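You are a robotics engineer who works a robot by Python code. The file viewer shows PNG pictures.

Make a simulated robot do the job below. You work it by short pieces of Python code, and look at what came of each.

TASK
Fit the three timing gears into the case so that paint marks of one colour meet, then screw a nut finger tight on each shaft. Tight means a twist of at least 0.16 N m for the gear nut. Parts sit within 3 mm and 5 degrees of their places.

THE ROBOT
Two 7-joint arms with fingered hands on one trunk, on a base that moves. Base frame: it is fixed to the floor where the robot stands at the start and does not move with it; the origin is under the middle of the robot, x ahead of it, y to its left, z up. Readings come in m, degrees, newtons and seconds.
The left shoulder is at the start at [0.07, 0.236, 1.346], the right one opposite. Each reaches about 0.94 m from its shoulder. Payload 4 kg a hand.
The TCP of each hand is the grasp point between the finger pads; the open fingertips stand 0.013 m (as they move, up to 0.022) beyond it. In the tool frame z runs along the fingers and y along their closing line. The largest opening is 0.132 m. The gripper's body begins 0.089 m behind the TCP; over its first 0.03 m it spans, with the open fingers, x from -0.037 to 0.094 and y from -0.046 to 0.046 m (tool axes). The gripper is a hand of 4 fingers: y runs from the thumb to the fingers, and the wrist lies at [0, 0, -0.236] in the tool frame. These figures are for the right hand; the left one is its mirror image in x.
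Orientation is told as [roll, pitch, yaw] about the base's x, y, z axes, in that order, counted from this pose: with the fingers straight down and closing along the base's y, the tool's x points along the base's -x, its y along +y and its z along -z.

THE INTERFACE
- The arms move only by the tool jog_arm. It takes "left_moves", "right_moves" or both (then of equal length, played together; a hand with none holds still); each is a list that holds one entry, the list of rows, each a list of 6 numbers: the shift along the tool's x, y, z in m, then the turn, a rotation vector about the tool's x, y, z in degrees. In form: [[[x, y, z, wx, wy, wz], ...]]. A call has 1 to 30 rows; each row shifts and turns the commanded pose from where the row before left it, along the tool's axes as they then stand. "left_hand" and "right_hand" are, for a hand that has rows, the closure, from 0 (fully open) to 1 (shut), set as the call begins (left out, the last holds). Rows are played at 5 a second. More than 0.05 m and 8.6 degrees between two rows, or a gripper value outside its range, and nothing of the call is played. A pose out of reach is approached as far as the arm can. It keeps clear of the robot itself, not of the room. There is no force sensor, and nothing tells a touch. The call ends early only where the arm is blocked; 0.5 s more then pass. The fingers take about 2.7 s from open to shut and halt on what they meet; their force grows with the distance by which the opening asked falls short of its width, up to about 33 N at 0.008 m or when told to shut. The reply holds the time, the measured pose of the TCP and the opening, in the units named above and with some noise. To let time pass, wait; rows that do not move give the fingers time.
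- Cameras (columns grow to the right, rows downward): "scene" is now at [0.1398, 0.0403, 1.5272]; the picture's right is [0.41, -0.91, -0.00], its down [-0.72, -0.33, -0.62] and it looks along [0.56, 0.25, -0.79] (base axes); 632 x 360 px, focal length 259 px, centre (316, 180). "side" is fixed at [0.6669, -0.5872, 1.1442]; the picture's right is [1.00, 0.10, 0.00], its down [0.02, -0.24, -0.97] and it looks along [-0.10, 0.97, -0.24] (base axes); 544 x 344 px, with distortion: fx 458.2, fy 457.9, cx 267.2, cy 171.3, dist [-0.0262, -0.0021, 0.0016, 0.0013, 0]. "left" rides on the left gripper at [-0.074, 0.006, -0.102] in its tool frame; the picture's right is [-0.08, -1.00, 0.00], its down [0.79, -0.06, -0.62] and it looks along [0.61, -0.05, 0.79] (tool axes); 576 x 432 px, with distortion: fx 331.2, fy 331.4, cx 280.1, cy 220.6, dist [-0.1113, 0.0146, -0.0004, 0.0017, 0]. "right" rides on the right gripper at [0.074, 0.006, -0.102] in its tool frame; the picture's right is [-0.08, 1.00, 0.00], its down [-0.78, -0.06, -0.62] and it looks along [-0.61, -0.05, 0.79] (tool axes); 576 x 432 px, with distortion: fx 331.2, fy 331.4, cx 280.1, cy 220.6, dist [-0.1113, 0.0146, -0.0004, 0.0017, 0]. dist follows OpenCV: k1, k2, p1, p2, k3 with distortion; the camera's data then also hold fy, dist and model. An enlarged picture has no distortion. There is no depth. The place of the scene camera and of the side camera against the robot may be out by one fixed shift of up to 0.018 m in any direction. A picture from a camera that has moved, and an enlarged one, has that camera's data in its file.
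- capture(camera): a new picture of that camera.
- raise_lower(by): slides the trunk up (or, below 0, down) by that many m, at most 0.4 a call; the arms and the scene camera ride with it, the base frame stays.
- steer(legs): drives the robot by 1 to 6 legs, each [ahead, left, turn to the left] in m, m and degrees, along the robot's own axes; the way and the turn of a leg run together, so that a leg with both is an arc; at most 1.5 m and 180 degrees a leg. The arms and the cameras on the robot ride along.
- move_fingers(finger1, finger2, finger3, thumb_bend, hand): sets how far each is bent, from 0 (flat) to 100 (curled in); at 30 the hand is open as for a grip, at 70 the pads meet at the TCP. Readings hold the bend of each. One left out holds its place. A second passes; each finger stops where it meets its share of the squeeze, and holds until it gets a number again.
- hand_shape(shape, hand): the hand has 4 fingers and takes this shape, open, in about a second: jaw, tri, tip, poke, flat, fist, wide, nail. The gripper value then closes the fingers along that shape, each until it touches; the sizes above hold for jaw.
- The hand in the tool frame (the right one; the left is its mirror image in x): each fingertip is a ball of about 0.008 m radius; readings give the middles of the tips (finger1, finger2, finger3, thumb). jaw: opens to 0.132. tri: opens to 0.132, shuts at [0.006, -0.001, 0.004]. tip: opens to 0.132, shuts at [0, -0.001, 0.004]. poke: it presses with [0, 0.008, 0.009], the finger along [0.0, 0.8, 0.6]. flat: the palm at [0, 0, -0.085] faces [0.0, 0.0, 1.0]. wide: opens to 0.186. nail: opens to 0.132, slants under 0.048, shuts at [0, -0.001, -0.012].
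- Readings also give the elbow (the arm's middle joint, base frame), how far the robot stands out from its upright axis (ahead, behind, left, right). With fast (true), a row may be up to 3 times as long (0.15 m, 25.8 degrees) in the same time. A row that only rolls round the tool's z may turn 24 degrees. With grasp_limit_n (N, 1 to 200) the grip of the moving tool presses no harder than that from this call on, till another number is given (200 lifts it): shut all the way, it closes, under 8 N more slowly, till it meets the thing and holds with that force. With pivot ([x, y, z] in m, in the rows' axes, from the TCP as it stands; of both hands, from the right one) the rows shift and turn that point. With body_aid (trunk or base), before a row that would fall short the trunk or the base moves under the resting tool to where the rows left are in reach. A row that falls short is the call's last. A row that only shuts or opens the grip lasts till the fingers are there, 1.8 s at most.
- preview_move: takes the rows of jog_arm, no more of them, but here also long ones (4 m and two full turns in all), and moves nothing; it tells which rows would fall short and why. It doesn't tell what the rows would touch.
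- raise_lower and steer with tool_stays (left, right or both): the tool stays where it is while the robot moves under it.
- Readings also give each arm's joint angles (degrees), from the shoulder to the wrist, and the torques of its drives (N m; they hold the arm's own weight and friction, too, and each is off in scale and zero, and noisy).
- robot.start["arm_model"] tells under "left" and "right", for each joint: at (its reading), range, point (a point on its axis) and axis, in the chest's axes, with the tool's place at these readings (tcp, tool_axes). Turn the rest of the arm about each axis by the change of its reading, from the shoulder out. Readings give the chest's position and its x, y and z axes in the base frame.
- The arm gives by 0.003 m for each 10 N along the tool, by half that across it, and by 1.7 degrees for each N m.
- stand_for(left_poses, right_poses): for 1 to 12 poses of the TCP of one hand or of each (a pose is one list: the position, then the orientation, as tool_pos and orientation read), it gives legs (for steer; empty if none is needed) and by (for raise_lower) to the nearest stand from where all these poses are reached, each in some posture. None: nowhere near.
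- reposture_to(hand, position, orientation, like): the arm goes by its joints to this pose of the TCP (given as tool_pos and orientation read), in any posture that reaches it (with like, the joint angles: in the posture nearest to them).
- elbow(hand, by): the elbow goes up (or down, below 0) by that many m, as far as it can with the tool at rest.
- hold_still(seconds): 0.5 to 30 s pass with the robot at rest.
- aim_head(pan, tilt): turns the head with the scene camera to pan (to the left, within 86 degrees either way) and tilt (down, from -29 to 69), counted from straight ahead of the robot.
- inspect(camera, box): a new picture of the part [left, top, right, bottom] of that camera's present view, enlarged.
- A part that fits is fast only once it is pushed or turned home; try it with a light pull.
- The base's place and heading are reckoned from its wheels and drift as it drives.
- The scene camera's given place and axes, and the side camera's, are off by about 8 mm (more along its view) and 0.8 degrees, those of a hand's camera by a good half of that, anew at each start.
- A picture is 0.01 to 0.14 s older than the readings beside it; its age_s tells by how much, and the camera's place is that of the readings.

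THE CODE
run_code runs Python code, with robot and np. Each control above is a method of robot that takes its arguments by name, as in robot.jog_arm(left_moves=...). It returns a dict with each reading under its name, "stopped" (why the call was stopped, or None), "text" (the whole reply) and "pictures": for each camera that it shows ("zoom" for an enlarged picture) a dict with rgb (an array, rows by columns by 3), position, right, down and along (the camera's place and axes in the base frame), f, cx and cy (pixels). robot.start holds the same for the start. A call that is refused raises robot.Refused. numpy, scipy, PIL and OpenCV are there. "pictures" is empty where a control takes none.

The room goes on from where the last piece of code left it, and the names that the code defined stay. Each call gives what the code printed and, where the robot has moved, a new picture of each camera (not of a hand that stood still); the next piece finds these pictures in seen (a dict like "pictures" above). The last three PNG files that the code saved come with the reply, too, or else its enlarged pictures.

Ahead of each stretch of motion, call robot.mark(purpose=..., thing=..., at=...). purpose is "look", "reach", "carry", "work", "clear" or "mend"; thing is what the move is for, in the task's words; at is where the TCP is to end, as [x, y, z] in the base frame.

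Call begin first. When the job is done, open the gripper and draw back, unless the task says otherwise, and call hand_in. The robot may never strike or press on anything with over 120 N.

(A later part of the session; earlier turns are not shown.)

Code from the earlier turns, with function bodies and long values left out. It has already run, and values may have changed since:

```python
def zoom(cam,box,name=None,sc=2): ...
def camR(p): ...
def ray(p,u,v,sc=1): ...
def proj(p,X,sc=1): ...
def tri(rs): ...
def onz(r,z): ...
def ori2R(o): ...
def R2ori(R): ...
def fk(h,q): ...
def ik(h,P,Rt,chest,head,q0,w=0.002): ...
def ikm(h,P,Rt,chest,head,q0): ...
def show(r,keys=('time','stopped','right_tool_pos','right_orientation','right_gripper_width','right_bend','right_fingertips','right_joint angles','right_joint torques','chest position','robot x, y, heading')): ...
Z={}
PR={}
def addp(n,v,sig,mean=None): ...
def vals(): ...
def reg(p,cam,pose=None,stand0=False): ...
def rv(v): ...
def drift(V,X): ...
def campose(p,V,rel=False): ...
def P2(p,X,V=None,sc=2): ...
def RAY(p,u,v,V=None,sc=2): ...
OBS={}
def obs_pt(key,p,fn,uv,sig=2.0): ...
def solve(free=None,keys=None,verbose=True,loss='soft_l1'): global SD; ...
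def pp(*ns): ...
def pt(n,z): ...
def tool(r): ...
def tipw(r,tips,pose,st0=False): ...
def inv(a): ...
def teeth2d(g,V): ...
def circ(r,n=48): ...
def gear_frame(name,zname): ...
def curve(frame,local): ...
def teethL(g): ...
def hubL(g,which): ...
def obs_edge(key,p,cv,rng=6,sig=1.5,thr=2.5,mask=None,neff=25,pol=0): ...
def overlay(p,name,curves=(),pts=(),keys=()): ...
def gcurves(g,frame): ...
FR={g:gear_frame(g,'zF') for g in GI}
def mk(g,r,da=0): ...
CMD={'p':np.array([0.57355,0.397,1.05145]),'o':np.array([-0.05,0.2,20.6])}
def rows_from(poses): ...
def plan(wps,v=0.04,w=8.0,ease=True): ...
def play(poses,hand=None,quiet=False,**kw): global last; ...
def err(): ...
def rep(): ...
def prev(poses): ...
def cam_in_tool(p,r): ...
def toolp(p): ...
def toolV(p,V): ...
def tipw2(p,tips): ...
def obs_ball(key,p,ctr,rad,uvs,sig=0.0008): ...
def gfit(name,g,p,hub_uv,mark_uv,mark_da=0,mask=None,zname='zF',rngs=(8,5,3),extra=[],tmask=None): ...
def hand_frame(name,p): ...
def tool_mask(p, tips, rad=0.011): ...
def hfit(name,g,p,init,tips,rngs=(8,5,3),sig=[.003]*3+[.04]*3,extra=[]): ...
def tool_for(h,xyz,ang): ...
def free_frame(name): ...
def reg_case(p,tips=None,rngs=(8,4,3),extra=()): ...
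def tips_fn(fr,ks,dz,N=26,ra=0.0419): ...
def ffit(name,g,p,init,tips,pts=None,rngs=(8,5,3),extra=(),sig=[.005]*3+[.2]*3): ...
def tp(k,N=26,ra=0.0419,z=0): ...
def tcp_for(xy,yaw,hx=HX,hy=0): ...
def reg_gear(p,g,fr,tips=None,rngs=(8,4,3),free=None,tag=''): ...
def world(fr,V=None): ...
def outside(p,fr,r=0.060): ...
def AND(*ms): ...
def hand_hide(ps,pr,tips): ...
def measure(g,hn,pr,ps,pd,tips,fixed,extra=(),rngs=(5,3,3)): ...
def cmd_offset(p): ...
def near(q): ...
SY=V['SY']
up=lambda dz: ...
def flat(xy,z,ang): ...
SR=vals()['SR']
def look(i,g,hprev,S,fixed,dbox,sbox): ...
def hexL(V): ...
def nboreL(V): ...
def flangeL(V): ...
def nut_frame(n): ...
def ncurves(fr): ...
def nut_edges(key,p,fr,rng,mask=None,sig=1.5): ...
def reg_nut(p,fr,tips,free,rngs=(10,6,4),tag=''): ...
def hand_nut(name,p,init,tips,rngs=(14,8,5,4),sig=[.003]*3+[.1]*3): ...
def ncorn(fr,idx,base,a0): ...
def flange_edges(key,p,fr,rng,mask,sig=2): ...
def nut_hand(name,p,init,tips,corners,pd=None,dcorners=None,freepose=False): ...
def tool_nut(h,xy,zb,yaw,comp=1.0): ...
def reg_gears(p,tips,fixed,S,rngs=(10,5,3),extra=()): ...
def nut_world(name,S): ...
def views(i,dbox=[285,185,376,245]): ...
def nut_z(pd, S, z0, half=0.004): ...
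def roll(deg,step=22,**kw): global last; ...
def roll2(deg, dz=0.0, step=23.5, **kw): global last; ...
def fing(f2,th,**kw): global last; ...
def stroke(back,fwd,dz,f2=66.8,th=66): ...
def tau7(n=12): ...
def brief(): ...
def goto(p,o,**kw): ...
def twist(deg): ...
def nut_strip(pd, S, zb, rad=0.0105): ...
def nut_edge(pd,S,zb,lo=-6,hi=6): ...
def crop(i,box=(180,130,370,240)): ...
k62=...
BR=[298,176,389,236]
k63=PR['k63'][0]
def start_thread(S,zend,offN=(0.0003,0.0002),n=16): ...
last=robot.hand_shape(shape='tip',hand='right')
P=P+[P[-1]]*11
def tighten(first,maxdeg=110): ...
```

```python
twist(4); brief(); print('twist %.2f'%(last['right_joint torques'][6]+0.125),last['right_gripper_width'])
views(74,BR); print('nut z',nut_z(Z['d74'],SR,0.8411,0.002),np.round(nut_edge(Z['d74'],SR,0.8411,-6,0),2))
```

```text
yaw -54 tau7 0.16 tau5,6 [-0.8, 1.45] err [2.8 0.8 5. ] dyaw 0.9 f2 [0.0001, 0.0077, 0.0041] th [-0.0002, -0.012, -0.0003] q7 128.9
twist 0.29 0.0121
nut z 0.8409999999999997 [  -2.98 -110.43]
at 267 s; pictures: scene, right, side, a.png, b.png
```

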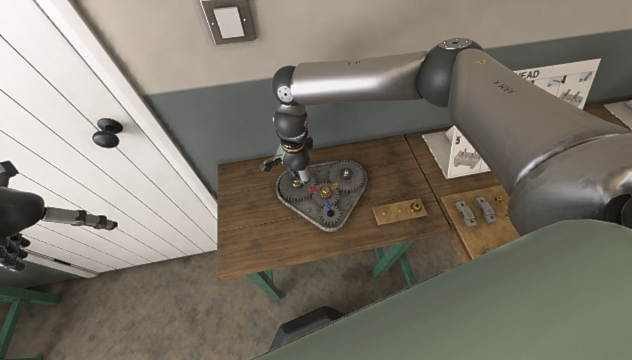

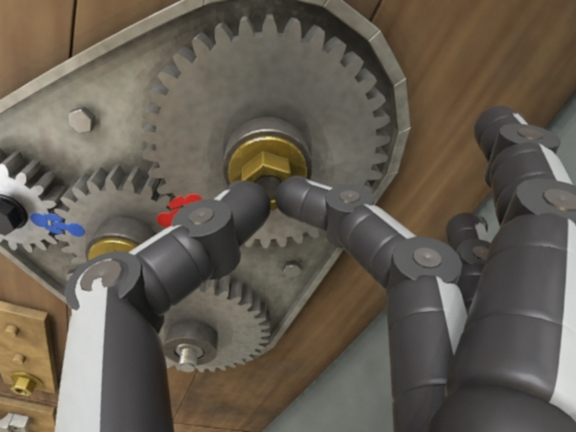

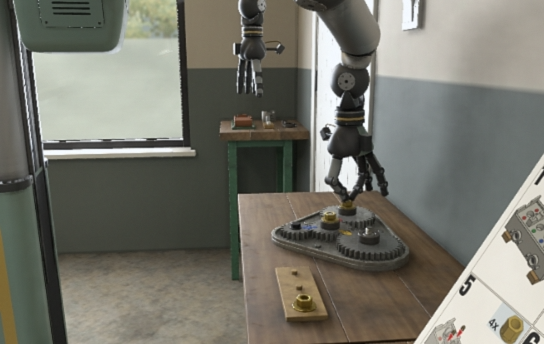

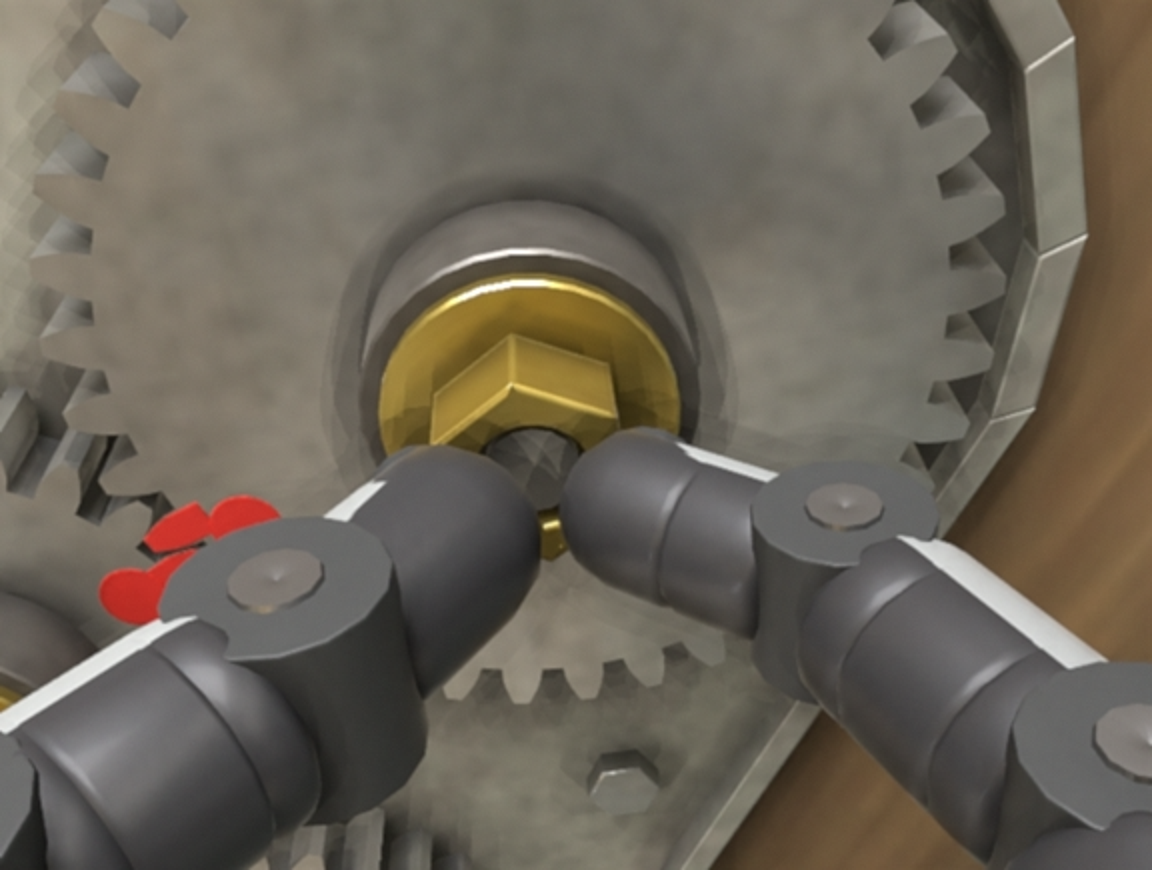

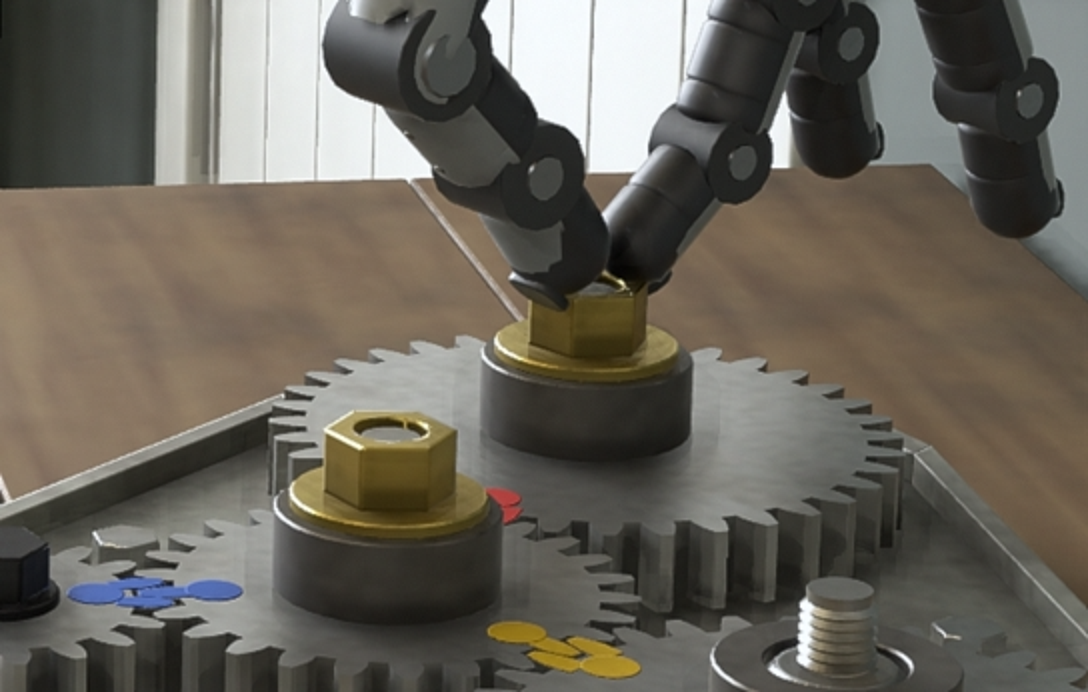

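```python
s=seen['scene']
def ray(pic,u,v):
    d=np.array(pic['along'])+np.array(pic['right'])*(u-pic['cx'])/pic['f']+np.array(pic['down'])*(v-pic['cy'])/pic['f']; return np.array(pic['position']),d/np.linalg.norm(d)
for uv in [(447,177),(421,135),(374,207),(426,216)]:
    o,d=ray(s,*uv); print(uv,np.round(o+d*(0.80-o[2])/d[2],3))
o,d=ray(s,459,78); sd=seen['side']
for z in (0.9,0.95,1.0,1.05):
    X=o+d*(z-o[2])/d[2]; r=X-np.array(sd['position']); print(z,np.round(X,3),np.round([sd['cx']+sd['f']*r@sd['right']/(r@sd['along']),sd['cy']+sd['f']*r@sd['down']/(r@sd['along'])]))
zoom('scene',[360,60,540,240],'a.png',1)
```

```text
(447, 177) [ 0.764 -0.155  0.8  ]
(421, 135) [ 0.946 -0.113  0.8  ]
(374, 207) [0.662 0.099 0.8  ]
(426, 216) [ 0.629 -0.052  0.8  ]
0.9 [ 1.131 -0.263  0.9  ] [959. 411.]
0.95 [ 1.065 -0.218  0.95 ] [810. 310.]
1.0 [ 0.999 -0.174  1.   ] [690. 228.]
1.05 [ 0.933 -0.129  1.05 ] [590. 160.]
at 267 s; pictures: a.png
```

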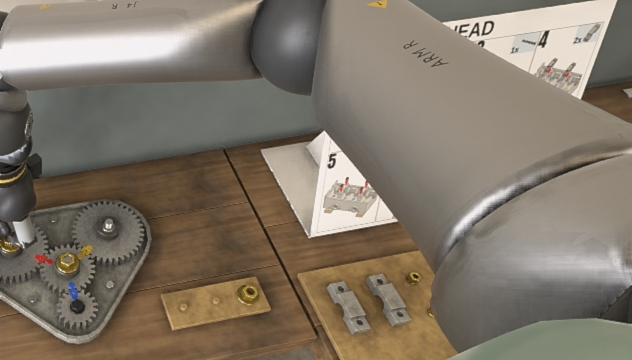

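```python
robot.mark(purpose='clear',thing='second gear nut',at=[float(x) for x in CMD['p']])
last=robot.move_fingers(finger1=45.,finger2=60.5,finger3=45.,thumb_bend=60.5,hand='right'); brief()
robot.mark(purpose='reach',thing='third gear nut',at=[0.6605,-0.006,0.8225])
P=plan([[0.741,0.340,0.880,1.0,0,-44],[0.705,0.16,0.892,0,0,45],[0.664,0.005,0.862,0,0,122],[0.6603,-0.0060,0.8315,0,0,130.2]],v=0.025,w=8.3)
prev(P); play(P,grasp_limit_n=15)
views(75,[258,270,349,330]); tips=last['right_fingertips']; p=Z['r75']
reg_nut(p,FR['n3'],tips,['p75'],rngs=(16,8,4),tag='n3'); V=vals(); t,R=toolV(p,V)
print('true TCP',np.round(t,4),'nut top in tool mm',np.round(R.T@(FR['n3'](V)[1]-t)*1000,2),'true-cmd',np.round((t-CMD['p'])*1000,2))
overlay(p,'a.png',ncurves(FR['n3']))
```

```text
yaw -54 tau7 -0.16 tau5,6 [0.04, 0.18] err [-0.1 -0.5  1.8] dyaw 0.1 f2 [0.0001, 0.0255, 0.0048] th [0.0008, -0.0254, 0.0031] q7 129.6
24 rows: every row is in reach
right fingertips at the last pose, as now bent (base frame): [[0.635, -0.06, 0.826], [0.643, -0.023, 0.827], [0.601, -0.028, 0.825], [0.681, 0.01, 0.829]]
t 274.2 pos [0.6624, -0.0061, 0.8321] [0.0, 0.0, 130.2] err mm [ 2.1 -0.1  0.6] [0. 0. 0.] w 0.0633
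  tips [[0.0236, 0.0491, 0.0048], [0.0004, 0.0237, 0.0053], [-0.0234, 0.0505, 0.0049], [-0.0002, -0.0258, 0.0024]] bend [45.0, 60.0, 45.0, 60.0]
  q [88.5, 76.9, -127.6, 113.2, -53.3, -14.8, -78.0] tau [10.03, 1.63, 7.13, 1.88, -0.21, 0.18, -0.11] chest z 1.3365
true TCP [ 0.6614 -0.0061  0.8333] nut top in tool mm [-0.64  1.54 10.58] true-cmd [ 1.1  -0.06  1.8 ]
at 274 s; pictures: scene, right, side, b.png, a.png
```

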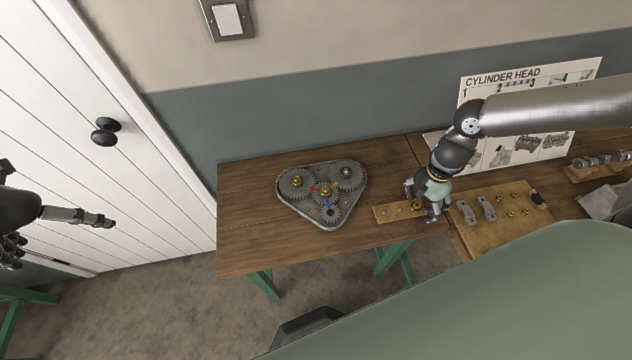

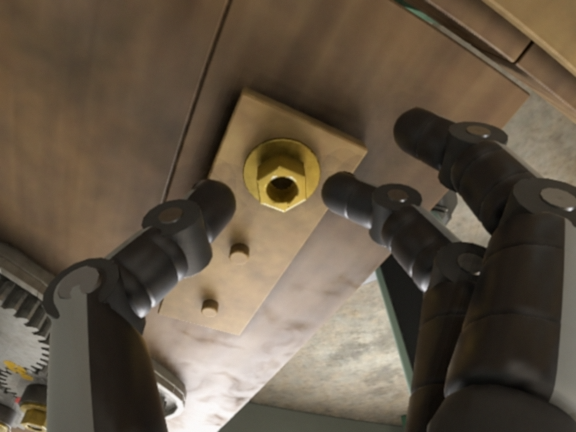

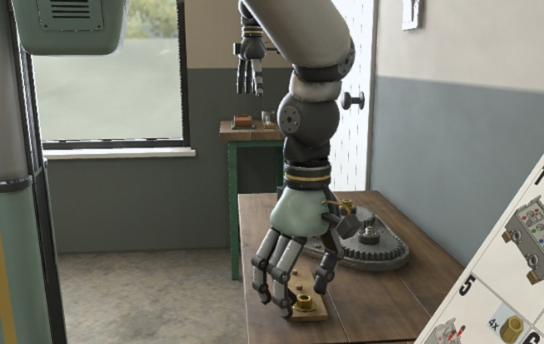

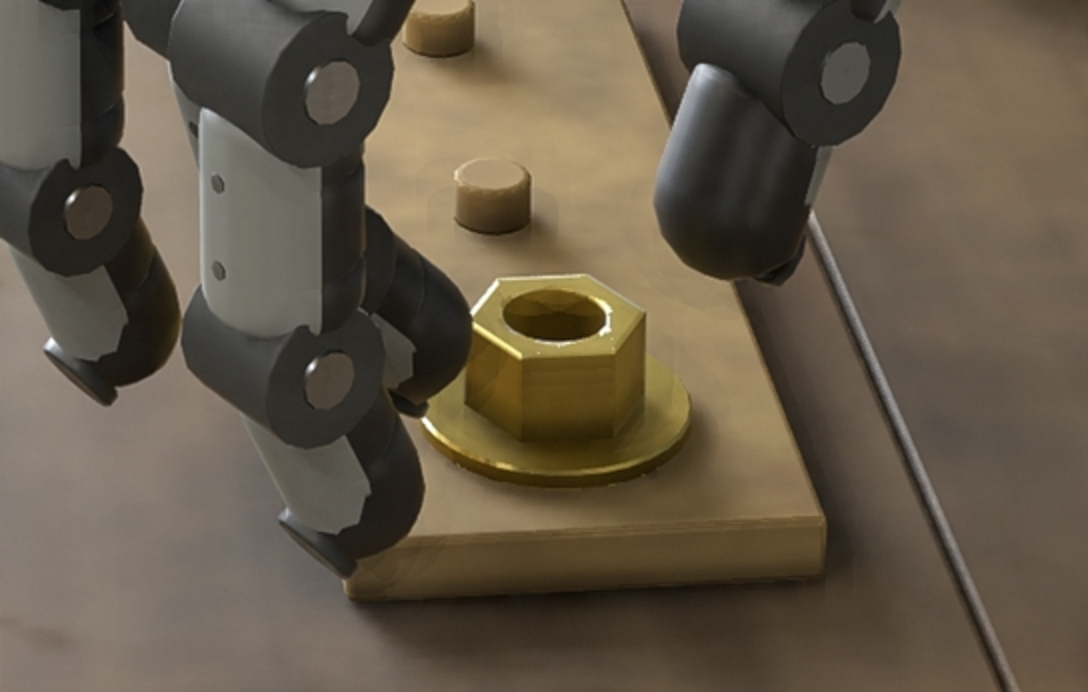

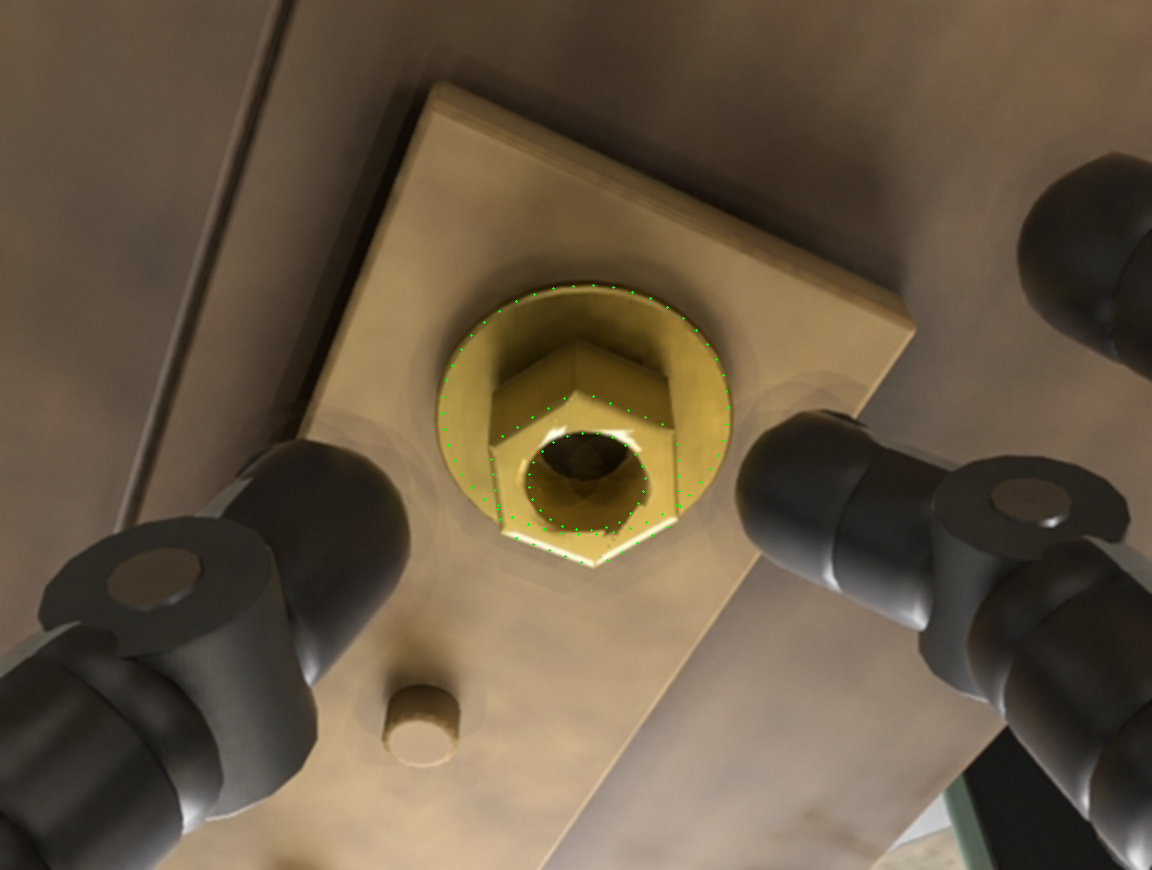

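```python
play(plan([[0.6598,-0.0060,0.8225,130.2]],v=0.004))
views(76,[258,270,349,330]); tips=last['right_fingertips']; p=Z['r76']
reg_nut(p,FR['n3'],tips,['p76'],rngs=(14,8,4),tag='n3'); V=vals(); t,R=toolV(p,V); h=R.T@(FR['n3'](V)[1]-t)*1000
print('true TCP',np.round(t,4),'nut top in tool mm',np.round(h,2))
if abs(h[0])<1.2 and -0.8<h[1]<2.0 and 0.5<h[2]<2.6:
    fing(66.8,66); brief()
    robot.mark(purpose='carry',thing='third gear nut',at=[SY[0],SY[1],0.862])
    play(plan([[0.6598,-0.0060,0.838,130.2]],v=0.006))
    views(77,[258,260,349,320])
```

```text
t 275.3 pos [0.6615, -0.005, 0.822] [0.0, -0.1, 130.2] err mm [ 1.7  1.  -0.5] [ 0.  -0.1  0. ] w 0.0633
  tips [[0.0236, 0.0491, 0.0048], [0.0004, 0.0237, 0.0053], [-0.0234, 0.0505, 0.0049], [-0.0002, -0.0258, 0.0024]] bend [45.0, 60.0, 45.0, 60.0]
  q [86.4, 76.4, -126.3, 112.6, -52.5, -15.1, -78.3] tau [10.01, 2.47, 6.84, 1.69, -0.07, 0.12, -0.09] chest z 1.335
true TCP [ 0.6605 -0.0051  0.8242] nut top in tool mm [0.73 1.49 1.47]
yaw 130 tau7 -0.12 tau5,6 [0.19, 0.28] err [1.  1.1 0.8] dyaw -0.1 f2 [0.0002, 0.0171, 0.0058] th [0.0005, -0.0167, 0.0041] q7 -78.1
t 277.9 pos [0.6617, -0.0055, 0.8392] [0.0, 0.0, 130.2] err mm [1.9 0.5 1.2] [0. 0. 0.] w 0.0536
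  tips [[0.0236, 0.0491, 0.0048], [0.0002, 0.0171, 0.0058], [-0.0234, 0.0505, 0.0049], [0.0006, -0.0161, 0.0032]] bend [45.0, 64.0, 45.0, 66.0]
  q [88.1, 78.2, -125.1, 114.3, -55.6, -14.8, -77.9] tau [9.85, 2.63, 6.84, 2.25, -0.07, 0.09, -0.1] chest z 1.3332
at 278 s; pictures: scene, right, side, a.png, b.png
```

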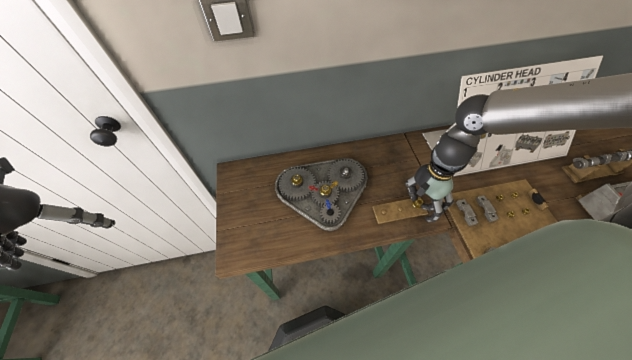

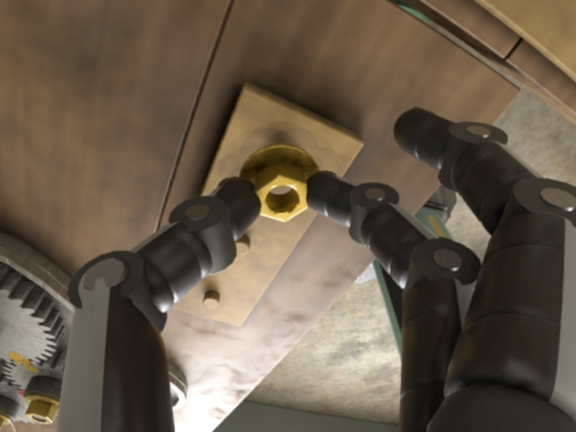

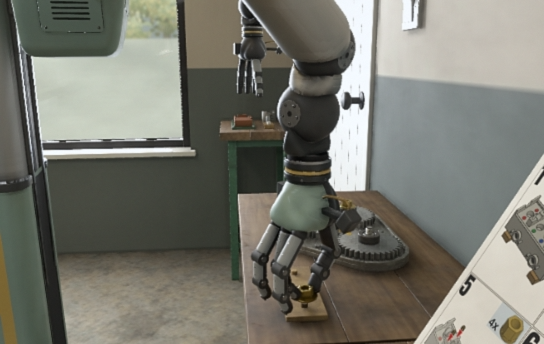

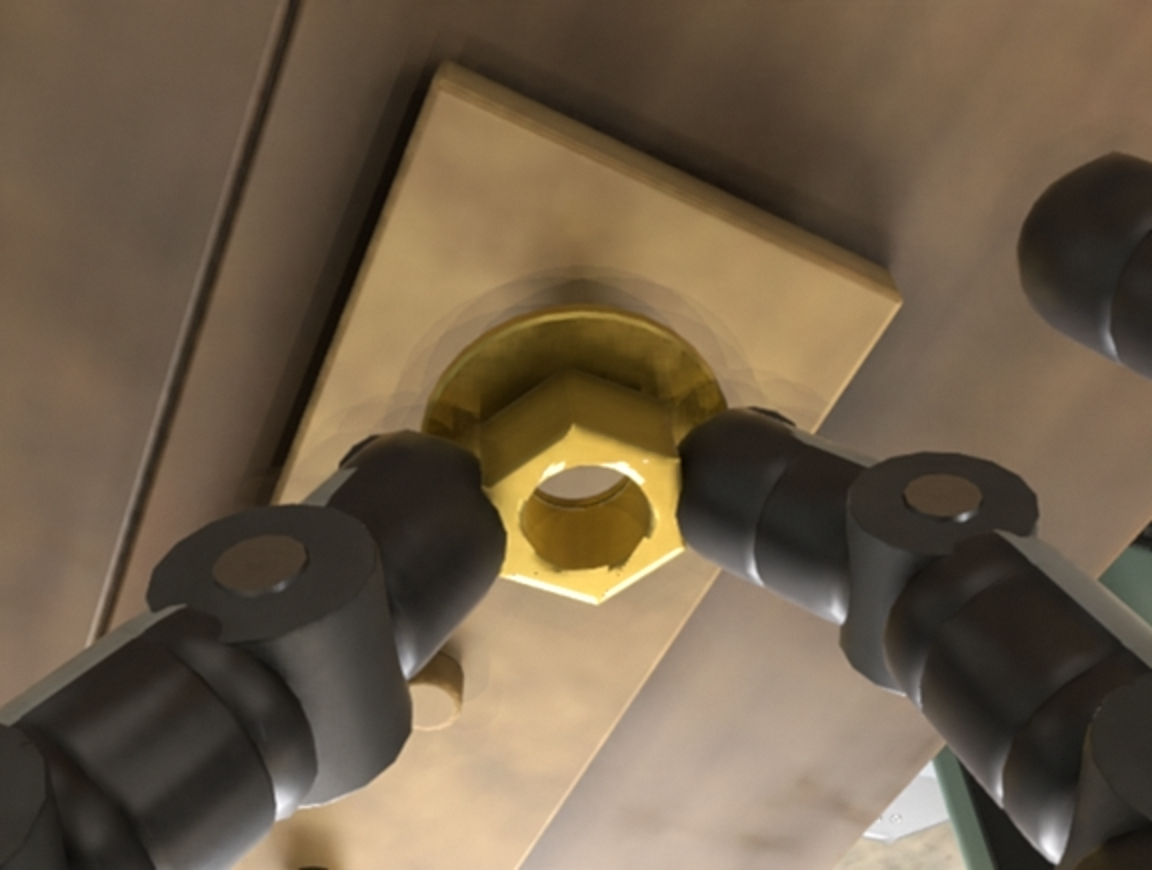

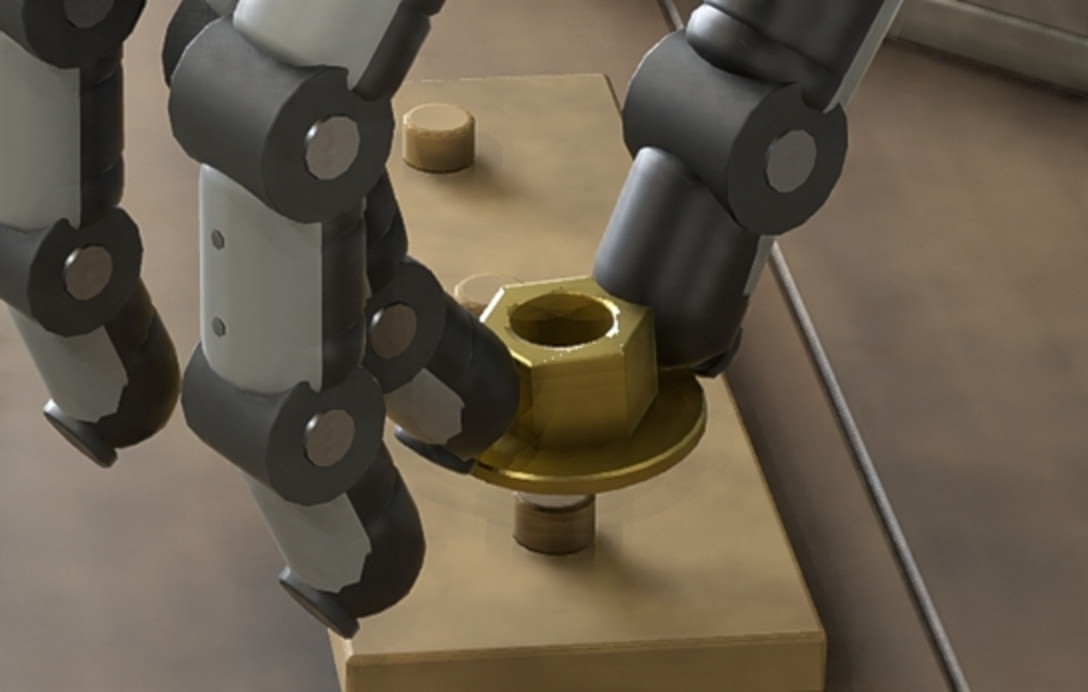

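```python
p=Z['r77']; pd=Z['d77']; tips=last['right_fingertips']
k77=nut_hand('k77',p,k62.copy(),tips,[(0,0,(575,423)),(1,0,(484,486)),(2,0,(502,575)),(3,0,(597,603)),(4,0,(685,549)),(5,0,(679,458)),(0,1,(570,369))],pd=pd,
   dcorners=[(0,0,(624,349)),(1,0,(654,309)),(2,0,(590,275)),(3,0,(505,286)),(5,0,(531,363)),(0,1,(629,436)),(1,1,(658,393))])
overlay(pd,'b.png',ncurves(FR['k77']))
kk3=(k77*2+k63)/3; kk3[:2]=k77[:2]; kk3[2]=0.0013
Y0=218
a=tool_nut(kk3,SY,0.868,Y0); b=tool_nut(kk3,SY,0.8545,Y0); print(np.round(a,4))
P=plan([[0.672,0.018,0.872,0.8,0,144],[0.745,0.150,0.888,4.0,-0.3,200],a],v=0.03,w=8.0)
CM=dict(CMD); CMD['p']=a[:3].copy(); CMD['o']=a[3:].copy(); P2_=plan([b],v=0.005); CMD.update(CM)
P=P+P2_; prev(P)
```

```text
iters 3 rms>1.3: {'k77.d': 1.5}
k77 top in hand mm [0.78 1.7  1.94] axis lean x,y deg [-0.24  3.79] bottom [ 0.84  0.82 15.21]
[  0.767    0.1953   0.8825   4.2364  -0.7622 217.9718]
16 rows: every row is in reach
right fingertips at the last pose, as now bent (base frame): [[0.816, 0.171, 0.869], [0.778, 0.182, 0.865], [0.78, 0.142, 0.869], [0.758, 0.208, 0.866]]
at 278 s; pictures: scene, side, b.png
```

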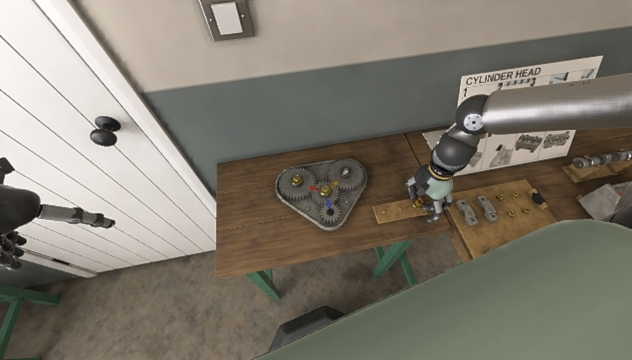

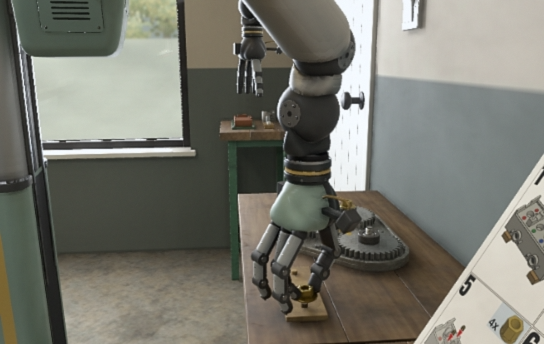

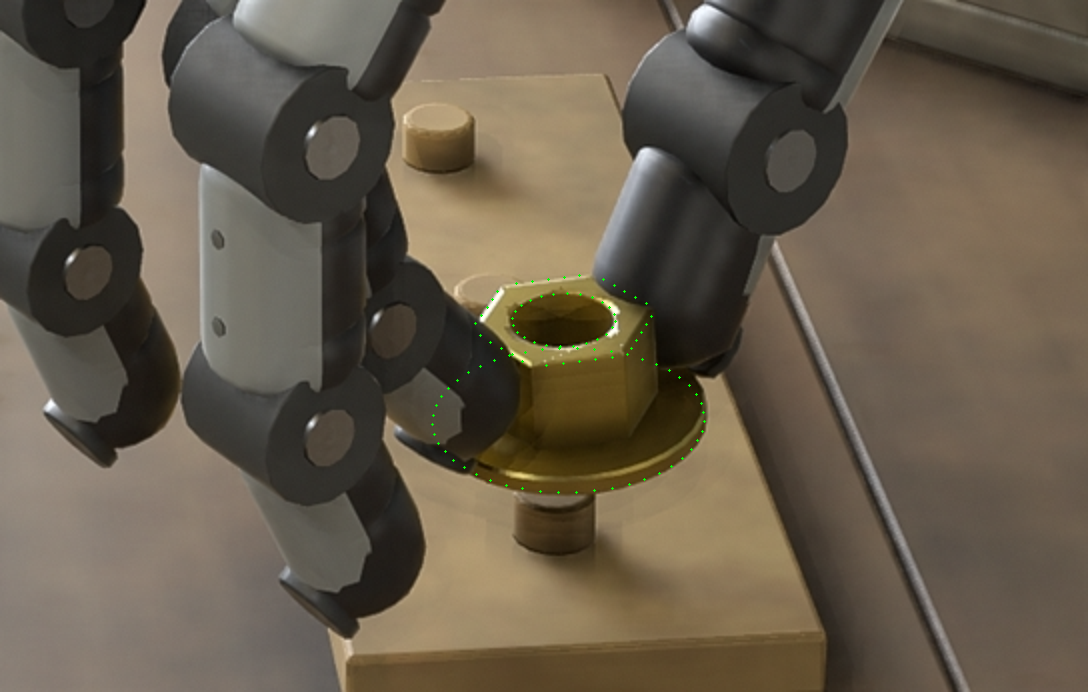

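```python
robot.mark(purpose='carry',thing='third gear nut',at=[float(x) for x in b[:3]])
play(P); last=robot.hold_still(seconds=0.5); rep()
BY=[322,196,413,256]
views(78,BY)
p=Z['r78']; pd=Z['d78']; tips=last['right_fingertips']
ks=reg_gears(p,tips,[('gI','fI'),('gY','fY')],SY)
addp('k78',kk3.copy(),[.003]*3+[.15]*3); fr=hand_frame('k78',p); V=vals()
for lev in (0,1):
    X=ncorn(fr,list(range(6)),[lev]*6,-90)(V); print(lev,np.round(P2(p,X)).tolist(),np.round(P2(pd,X)).tolist())
FR['k78']=fr; nut_world('k78',SY); t,R=toolV(p,vals()); print('true-cmd',np.round((t-CMD['p'])*1000,2))
```

```text
t 281.6 pos [0.7673, 0.1941, 0.8695] [4.3, -0.9, -141.6] err mm [ 0.3 -1.2  0.5] [ 0.06 -0.14  0.43] w 0.0536
  tips [[0.0236, 0.0491, 0.0048], [0.0002, 0.0171, 0.0058], [-0.0234, 0.0505, 0.0049], [0.0006, -0.0152, 0.0038]] bend [45.0, 64.0, 45.0, 66.0]
  q [89.6, 39.5, -119.4, 94.2, -63.5, -5.5, -143.3] tau [20.34, 2.24, 8.16, 0.47, -0.17, 0.05, -0.12] chest z 1.3411
t 282.1 pos [0.7676, 0.1964, 0.8697] [4.3, -0.8, -141.6] err mm [0.6 1.1 0.7] [ 0.06 -0.04  0.43] w 0.0536
  tips [[0.0236, 0.0491, 0.0048], [0.0002, 0.0171, 0.0058], [-0.0234, 0.0505, 0.0049], [0.0006, -0.0152, 0.0038]] bend [45.0, 64.0, 45.0, 66.0]
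  q [89.6, 39.4, -119.4, 94.1, -63.5, -5.4, -143.3] tau [20.06, 1.89, 8.15, 0.52, -0.25, 0.01, -0.12] chest z 1.3411
0 [[576.0, 430.0], [486.0, 491.0], [503.0, 579.0], [600.0, 607.0], [686.0, 554.0], [679.0, 465.0]] [[615.0, 245.0], [545.0, 235.0], [496.0, 249.0], [516.0, 272.0], [587.0, 282.0], [637.0, 268.0]]
1 [[567.0, 370.0], [482.0, 430.0], [498.0, 517.0], [590.0, 545.0], [672.0, 492.0], [665.0, 405.0]] [[613.0, 313.0], [542.0, 303.0], [491.0, 317.0], [512.0, 342.0], [584.0, 352.0], [635.0, 338.0]]
nut bottom z 855.51 offset [-0.41  0.47] tilt 0.1 toward 54
true-cmd [-0.4   0.47  1.01]
at 282 s; pictures: scene, right, side, a.png, b.png
```

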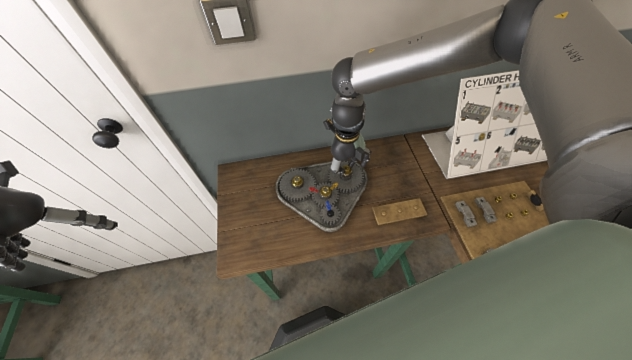

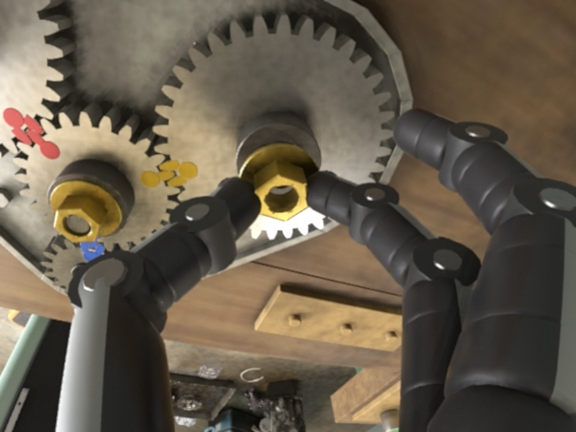

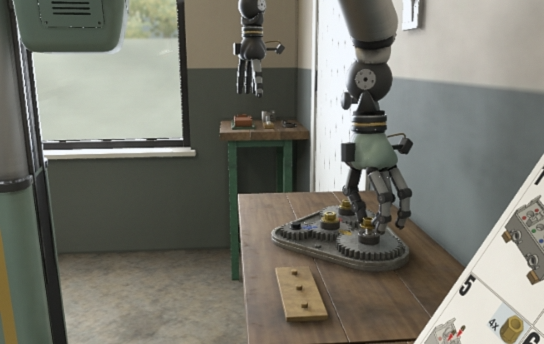

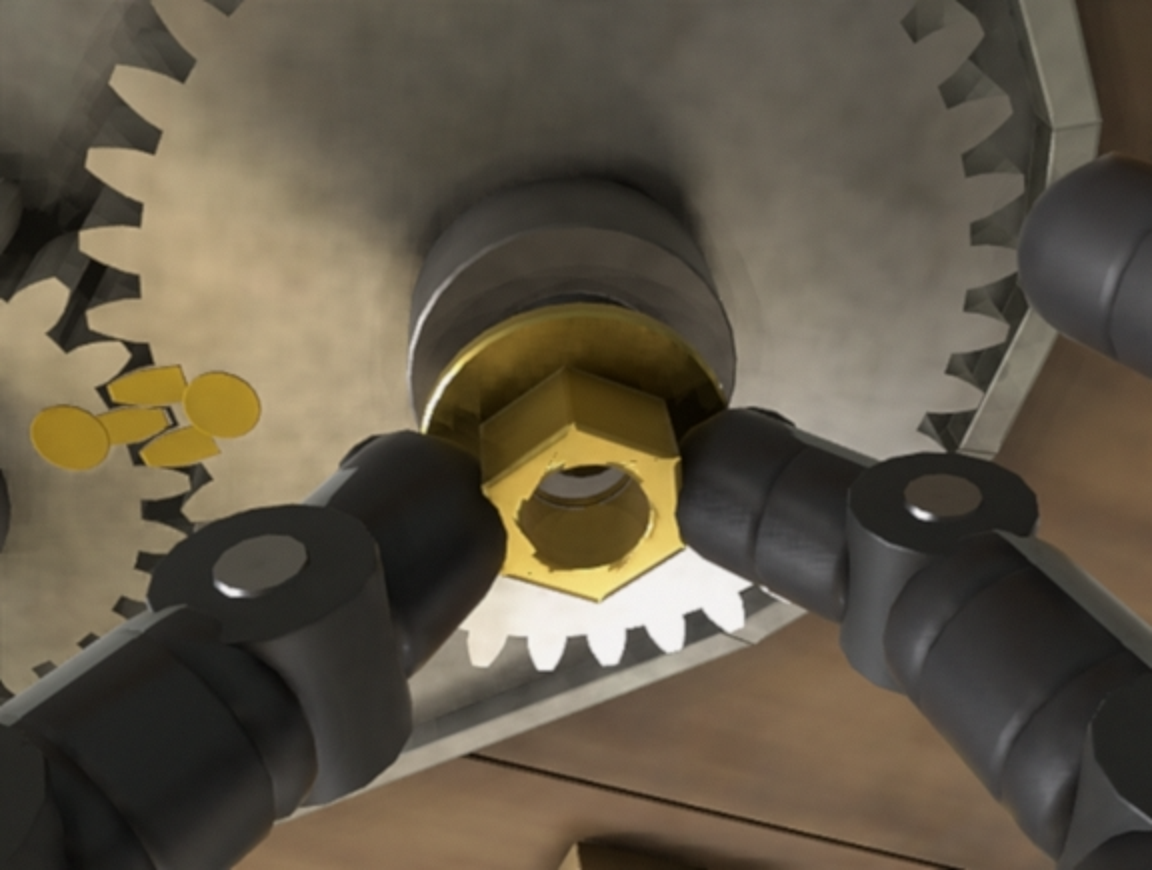

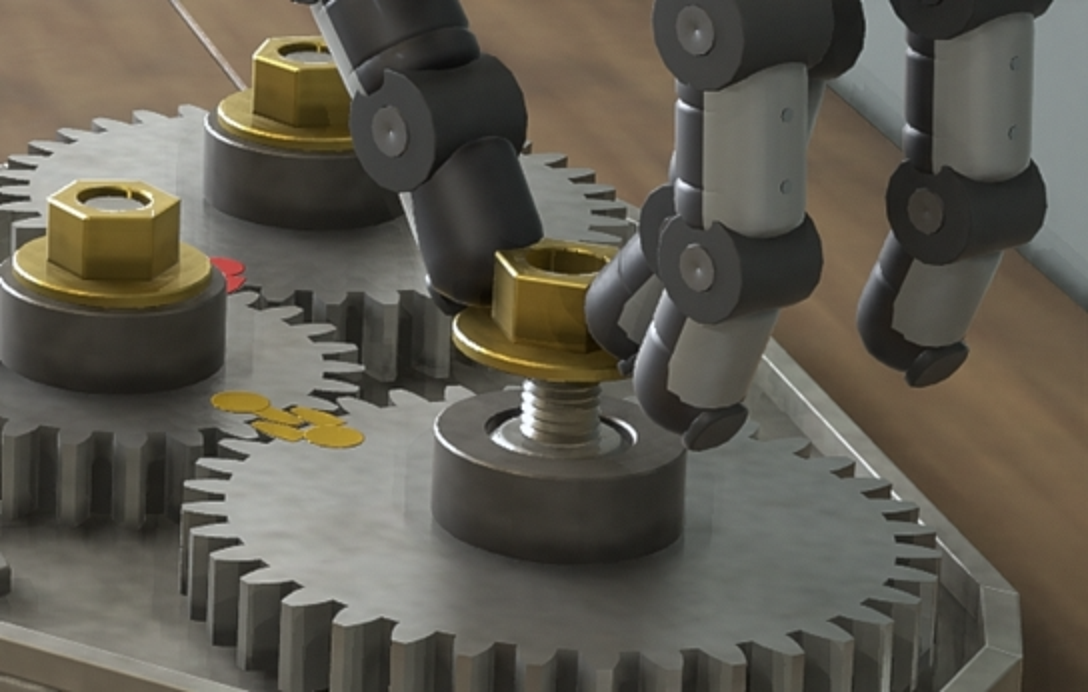

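```python
k78=nut_hand('k78',p,kk3.copy(),tips,[(0,0,(575,423)),(1,0,(484,486)),(2,0,(502,575)),(3,0,(597,602)),(4,0,(685,548)),(5,0,(679,458)),(0,1,(568,366))],pd=pd,
  dcorners=[(2,0,(495,253)),(3,0,(516,276)),(3,1,(514,344)),(2,1,(492,320))])
solve(free=['k78','p78'],keys=[k for k in ks+['k78.c','k78.d','k78.fl','k78.dfl'] if k in OBS],verbose=True); k78=PR['k78'][0]
bb,aa=nut_world('k78',SY); zb=nut_z(pd,SY,0.855); print('nut z',zb); off=bb[:2]-SY
if np.linalg.norm(off)<0.0012:
    c=np.r_[CMD['p']+np.r_[-off*0.5,0.8487-(bb[2]+zb)/2],CMD['o']]
    robot.mark(purpose='carry',thing='third gear nut',at=[float(x) for x in c[:3]])
    play(plan([c],v=0.002)); views(79,BY); print('nut z',nut_z(Z['d79'],SY,0.849),CMD)
```

```text
iters 3 rms>1.3: {}
k78 top in hand mm [1.34 1.65 1.7 ] axis lean x,y deg [-2.    4.11] bottom [ 1.81  0.69 14.96]
iters 3 rms>1.3: {}
nut bottom z 854.86 offset [-0.11  0.9 ] tilt 0.6 toward -131
nut z 0.8551999999999995
t 283.3 pos [0.7682, 0.1958, 0.8629] [4.3, -0.9, -141.6] err mm [1.1 1.  0.2] [ 0.06 -0.14  0.43] w 0.0536
  tips [[0.0236, 0.0491, 0.0048], [0.0002, 0.0171, 0.0058], [-0.0234, 0.0505, 0.0049], [0.0006, -0.0152, 0.0038]] bend [45.0, 64.0, 45.0, 66.0]
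  q [88.9, 39.1, -119.6, 93.4, -62.9, -5.6, -143.8] tau [20.38, 2.59, 8.11, -0.8, -0.07, -0.31, -0.15] chest z 1.3411
nut z 0.8480499999999996 {'p': array([0.7671, 0.1948, 0.8627]), 'o': array([  4.2364,  -0.7622, 217.9718])}
at 283 s; pictures: scene, right, side, a.png, b.png
```

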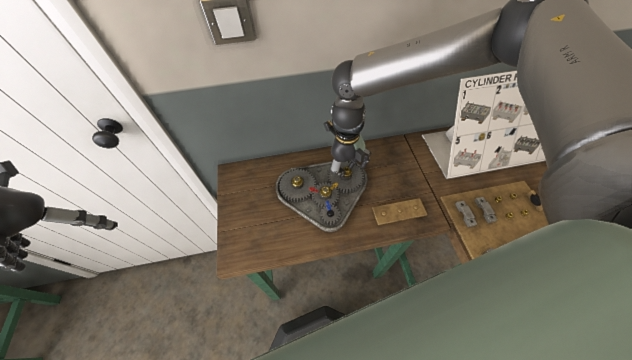

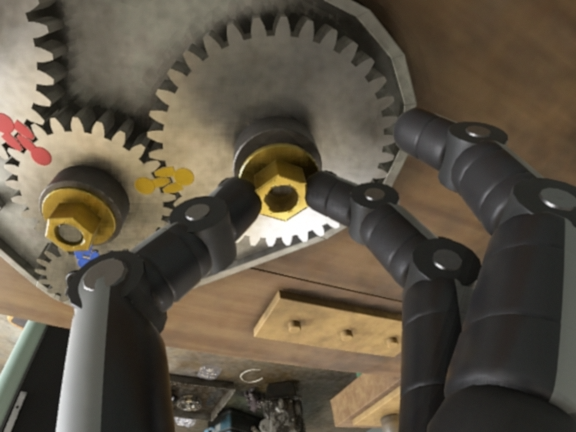

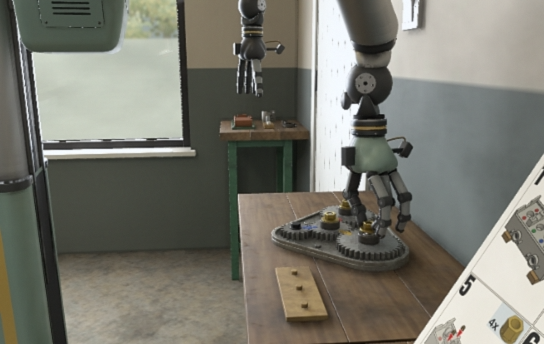

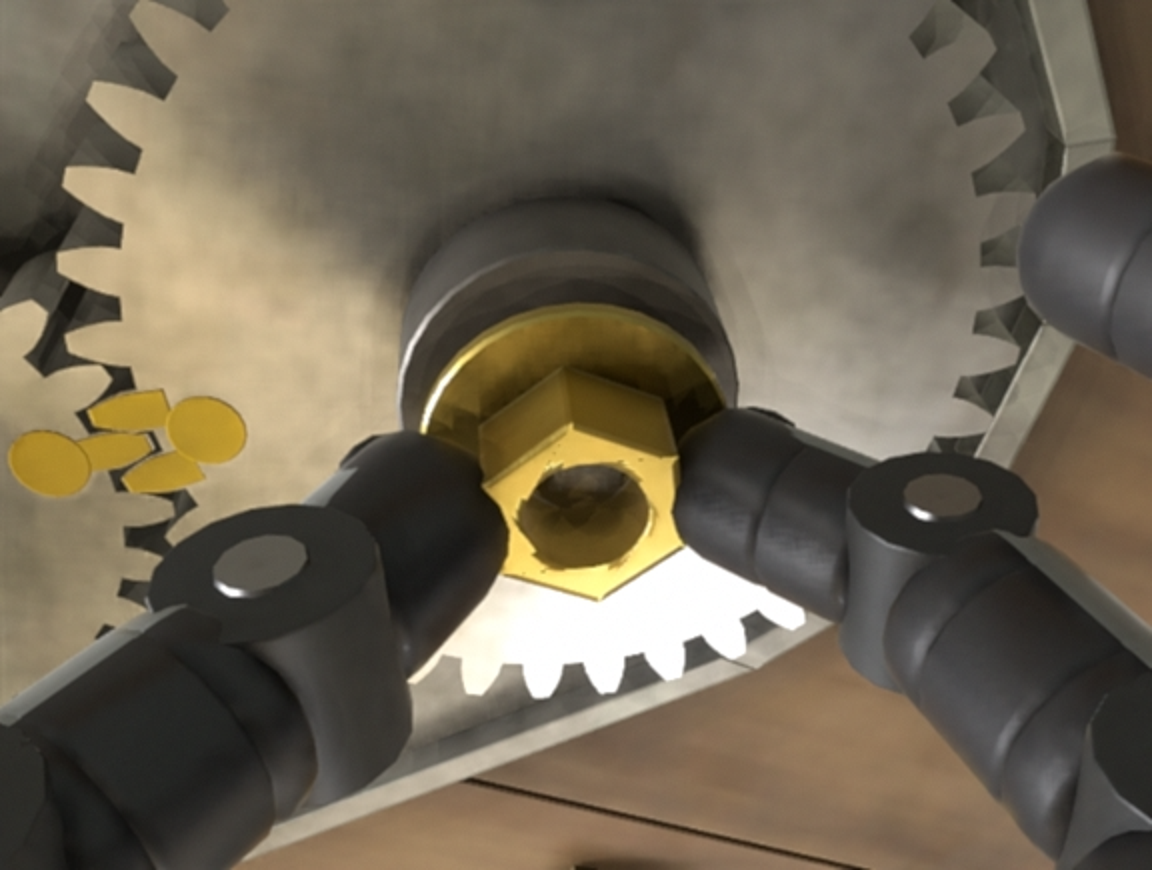

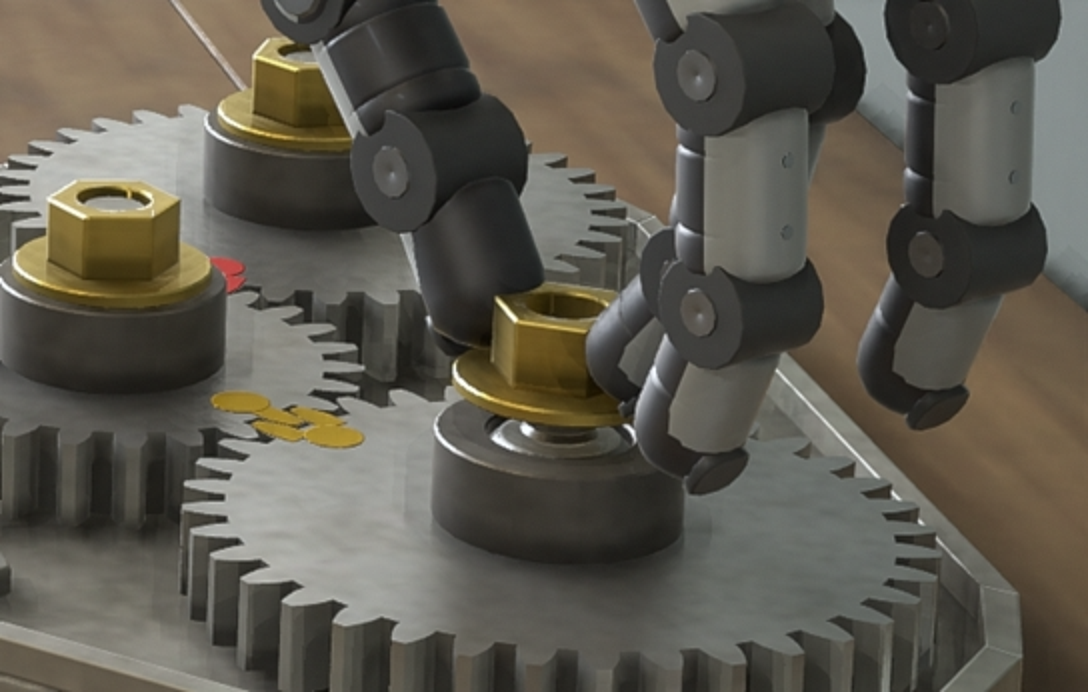

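```python
robot.mark(purpose='work',thing='third gear nut',at=[SY[0],SY[1],0.860])
P=start_thread(SY,0.8604,offN=(-0.0002,-0.0002)); play(P)
views(80,BY); z=nut_z(Z['d80'],SY,0.8475); print('nut z',z)
if 0.8470<z<0.8479:
    roll2(182,dz=0.0005); rep(); views(81,BY); z=nut_z(Z['d81'],SY,0.8465); print('nut z',z,CMD)
```

```text
t 287.1 pos [0.7716, 0.1961, 0.8617] [0.1, 0.2, 90.0] err mm [3.  2.  1.3] [0.1  0.2  0.03] w 0.0547
  tips [[0.0236, 0.0491, 0.0048], [0.0002, 0.0171, 0.0058], [-0.0234, 0.0505, 0.0049], [-0.0007, -0.0169, 0.0038]] bend [45.0, 64.0, 45.0, 66.0]
  q [76.0, 44.7, -99.2, 90.2, -70.8, -10.0, -24.7] tau [17.59, 3.49, 7.99, 1.04, -0.53, 0.16, -0.1] chest z 1.3432
nut z 0.8475999999999996
t 289.5 pos [0.7694, 0.1942, 0.8614] [0.5, -0.2, -92.1] err mm [0.8 0.1 1.5] [ 0.5  -0.2  -0.07] w 0.0553
  tips [[0.0236, 0.0491, 0.0048], [0.0002, 0.0171, 0.0058], [-0.0234, 0.0505, 0.0049], [-0.0007, -0.0169, 0.0038]] bend [45.0, 65.0, 45.0, 66.0]
  q [71.4, 45.2, -91.8, 90.0, -74.7, -13.5, 156.0] tau [18.58, 2.83, 9.47, 2.42, 1.02, 0.34, -0.11] chest z 1.3414
nut z 0.8467999999999996 {'p': array([0.7686, 0.1941, 0.8599]), 'o': array([  0.    ,   0.    , -92.0282])}
at 289 s; pictures: scene, right, side, a.png, b.png
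```

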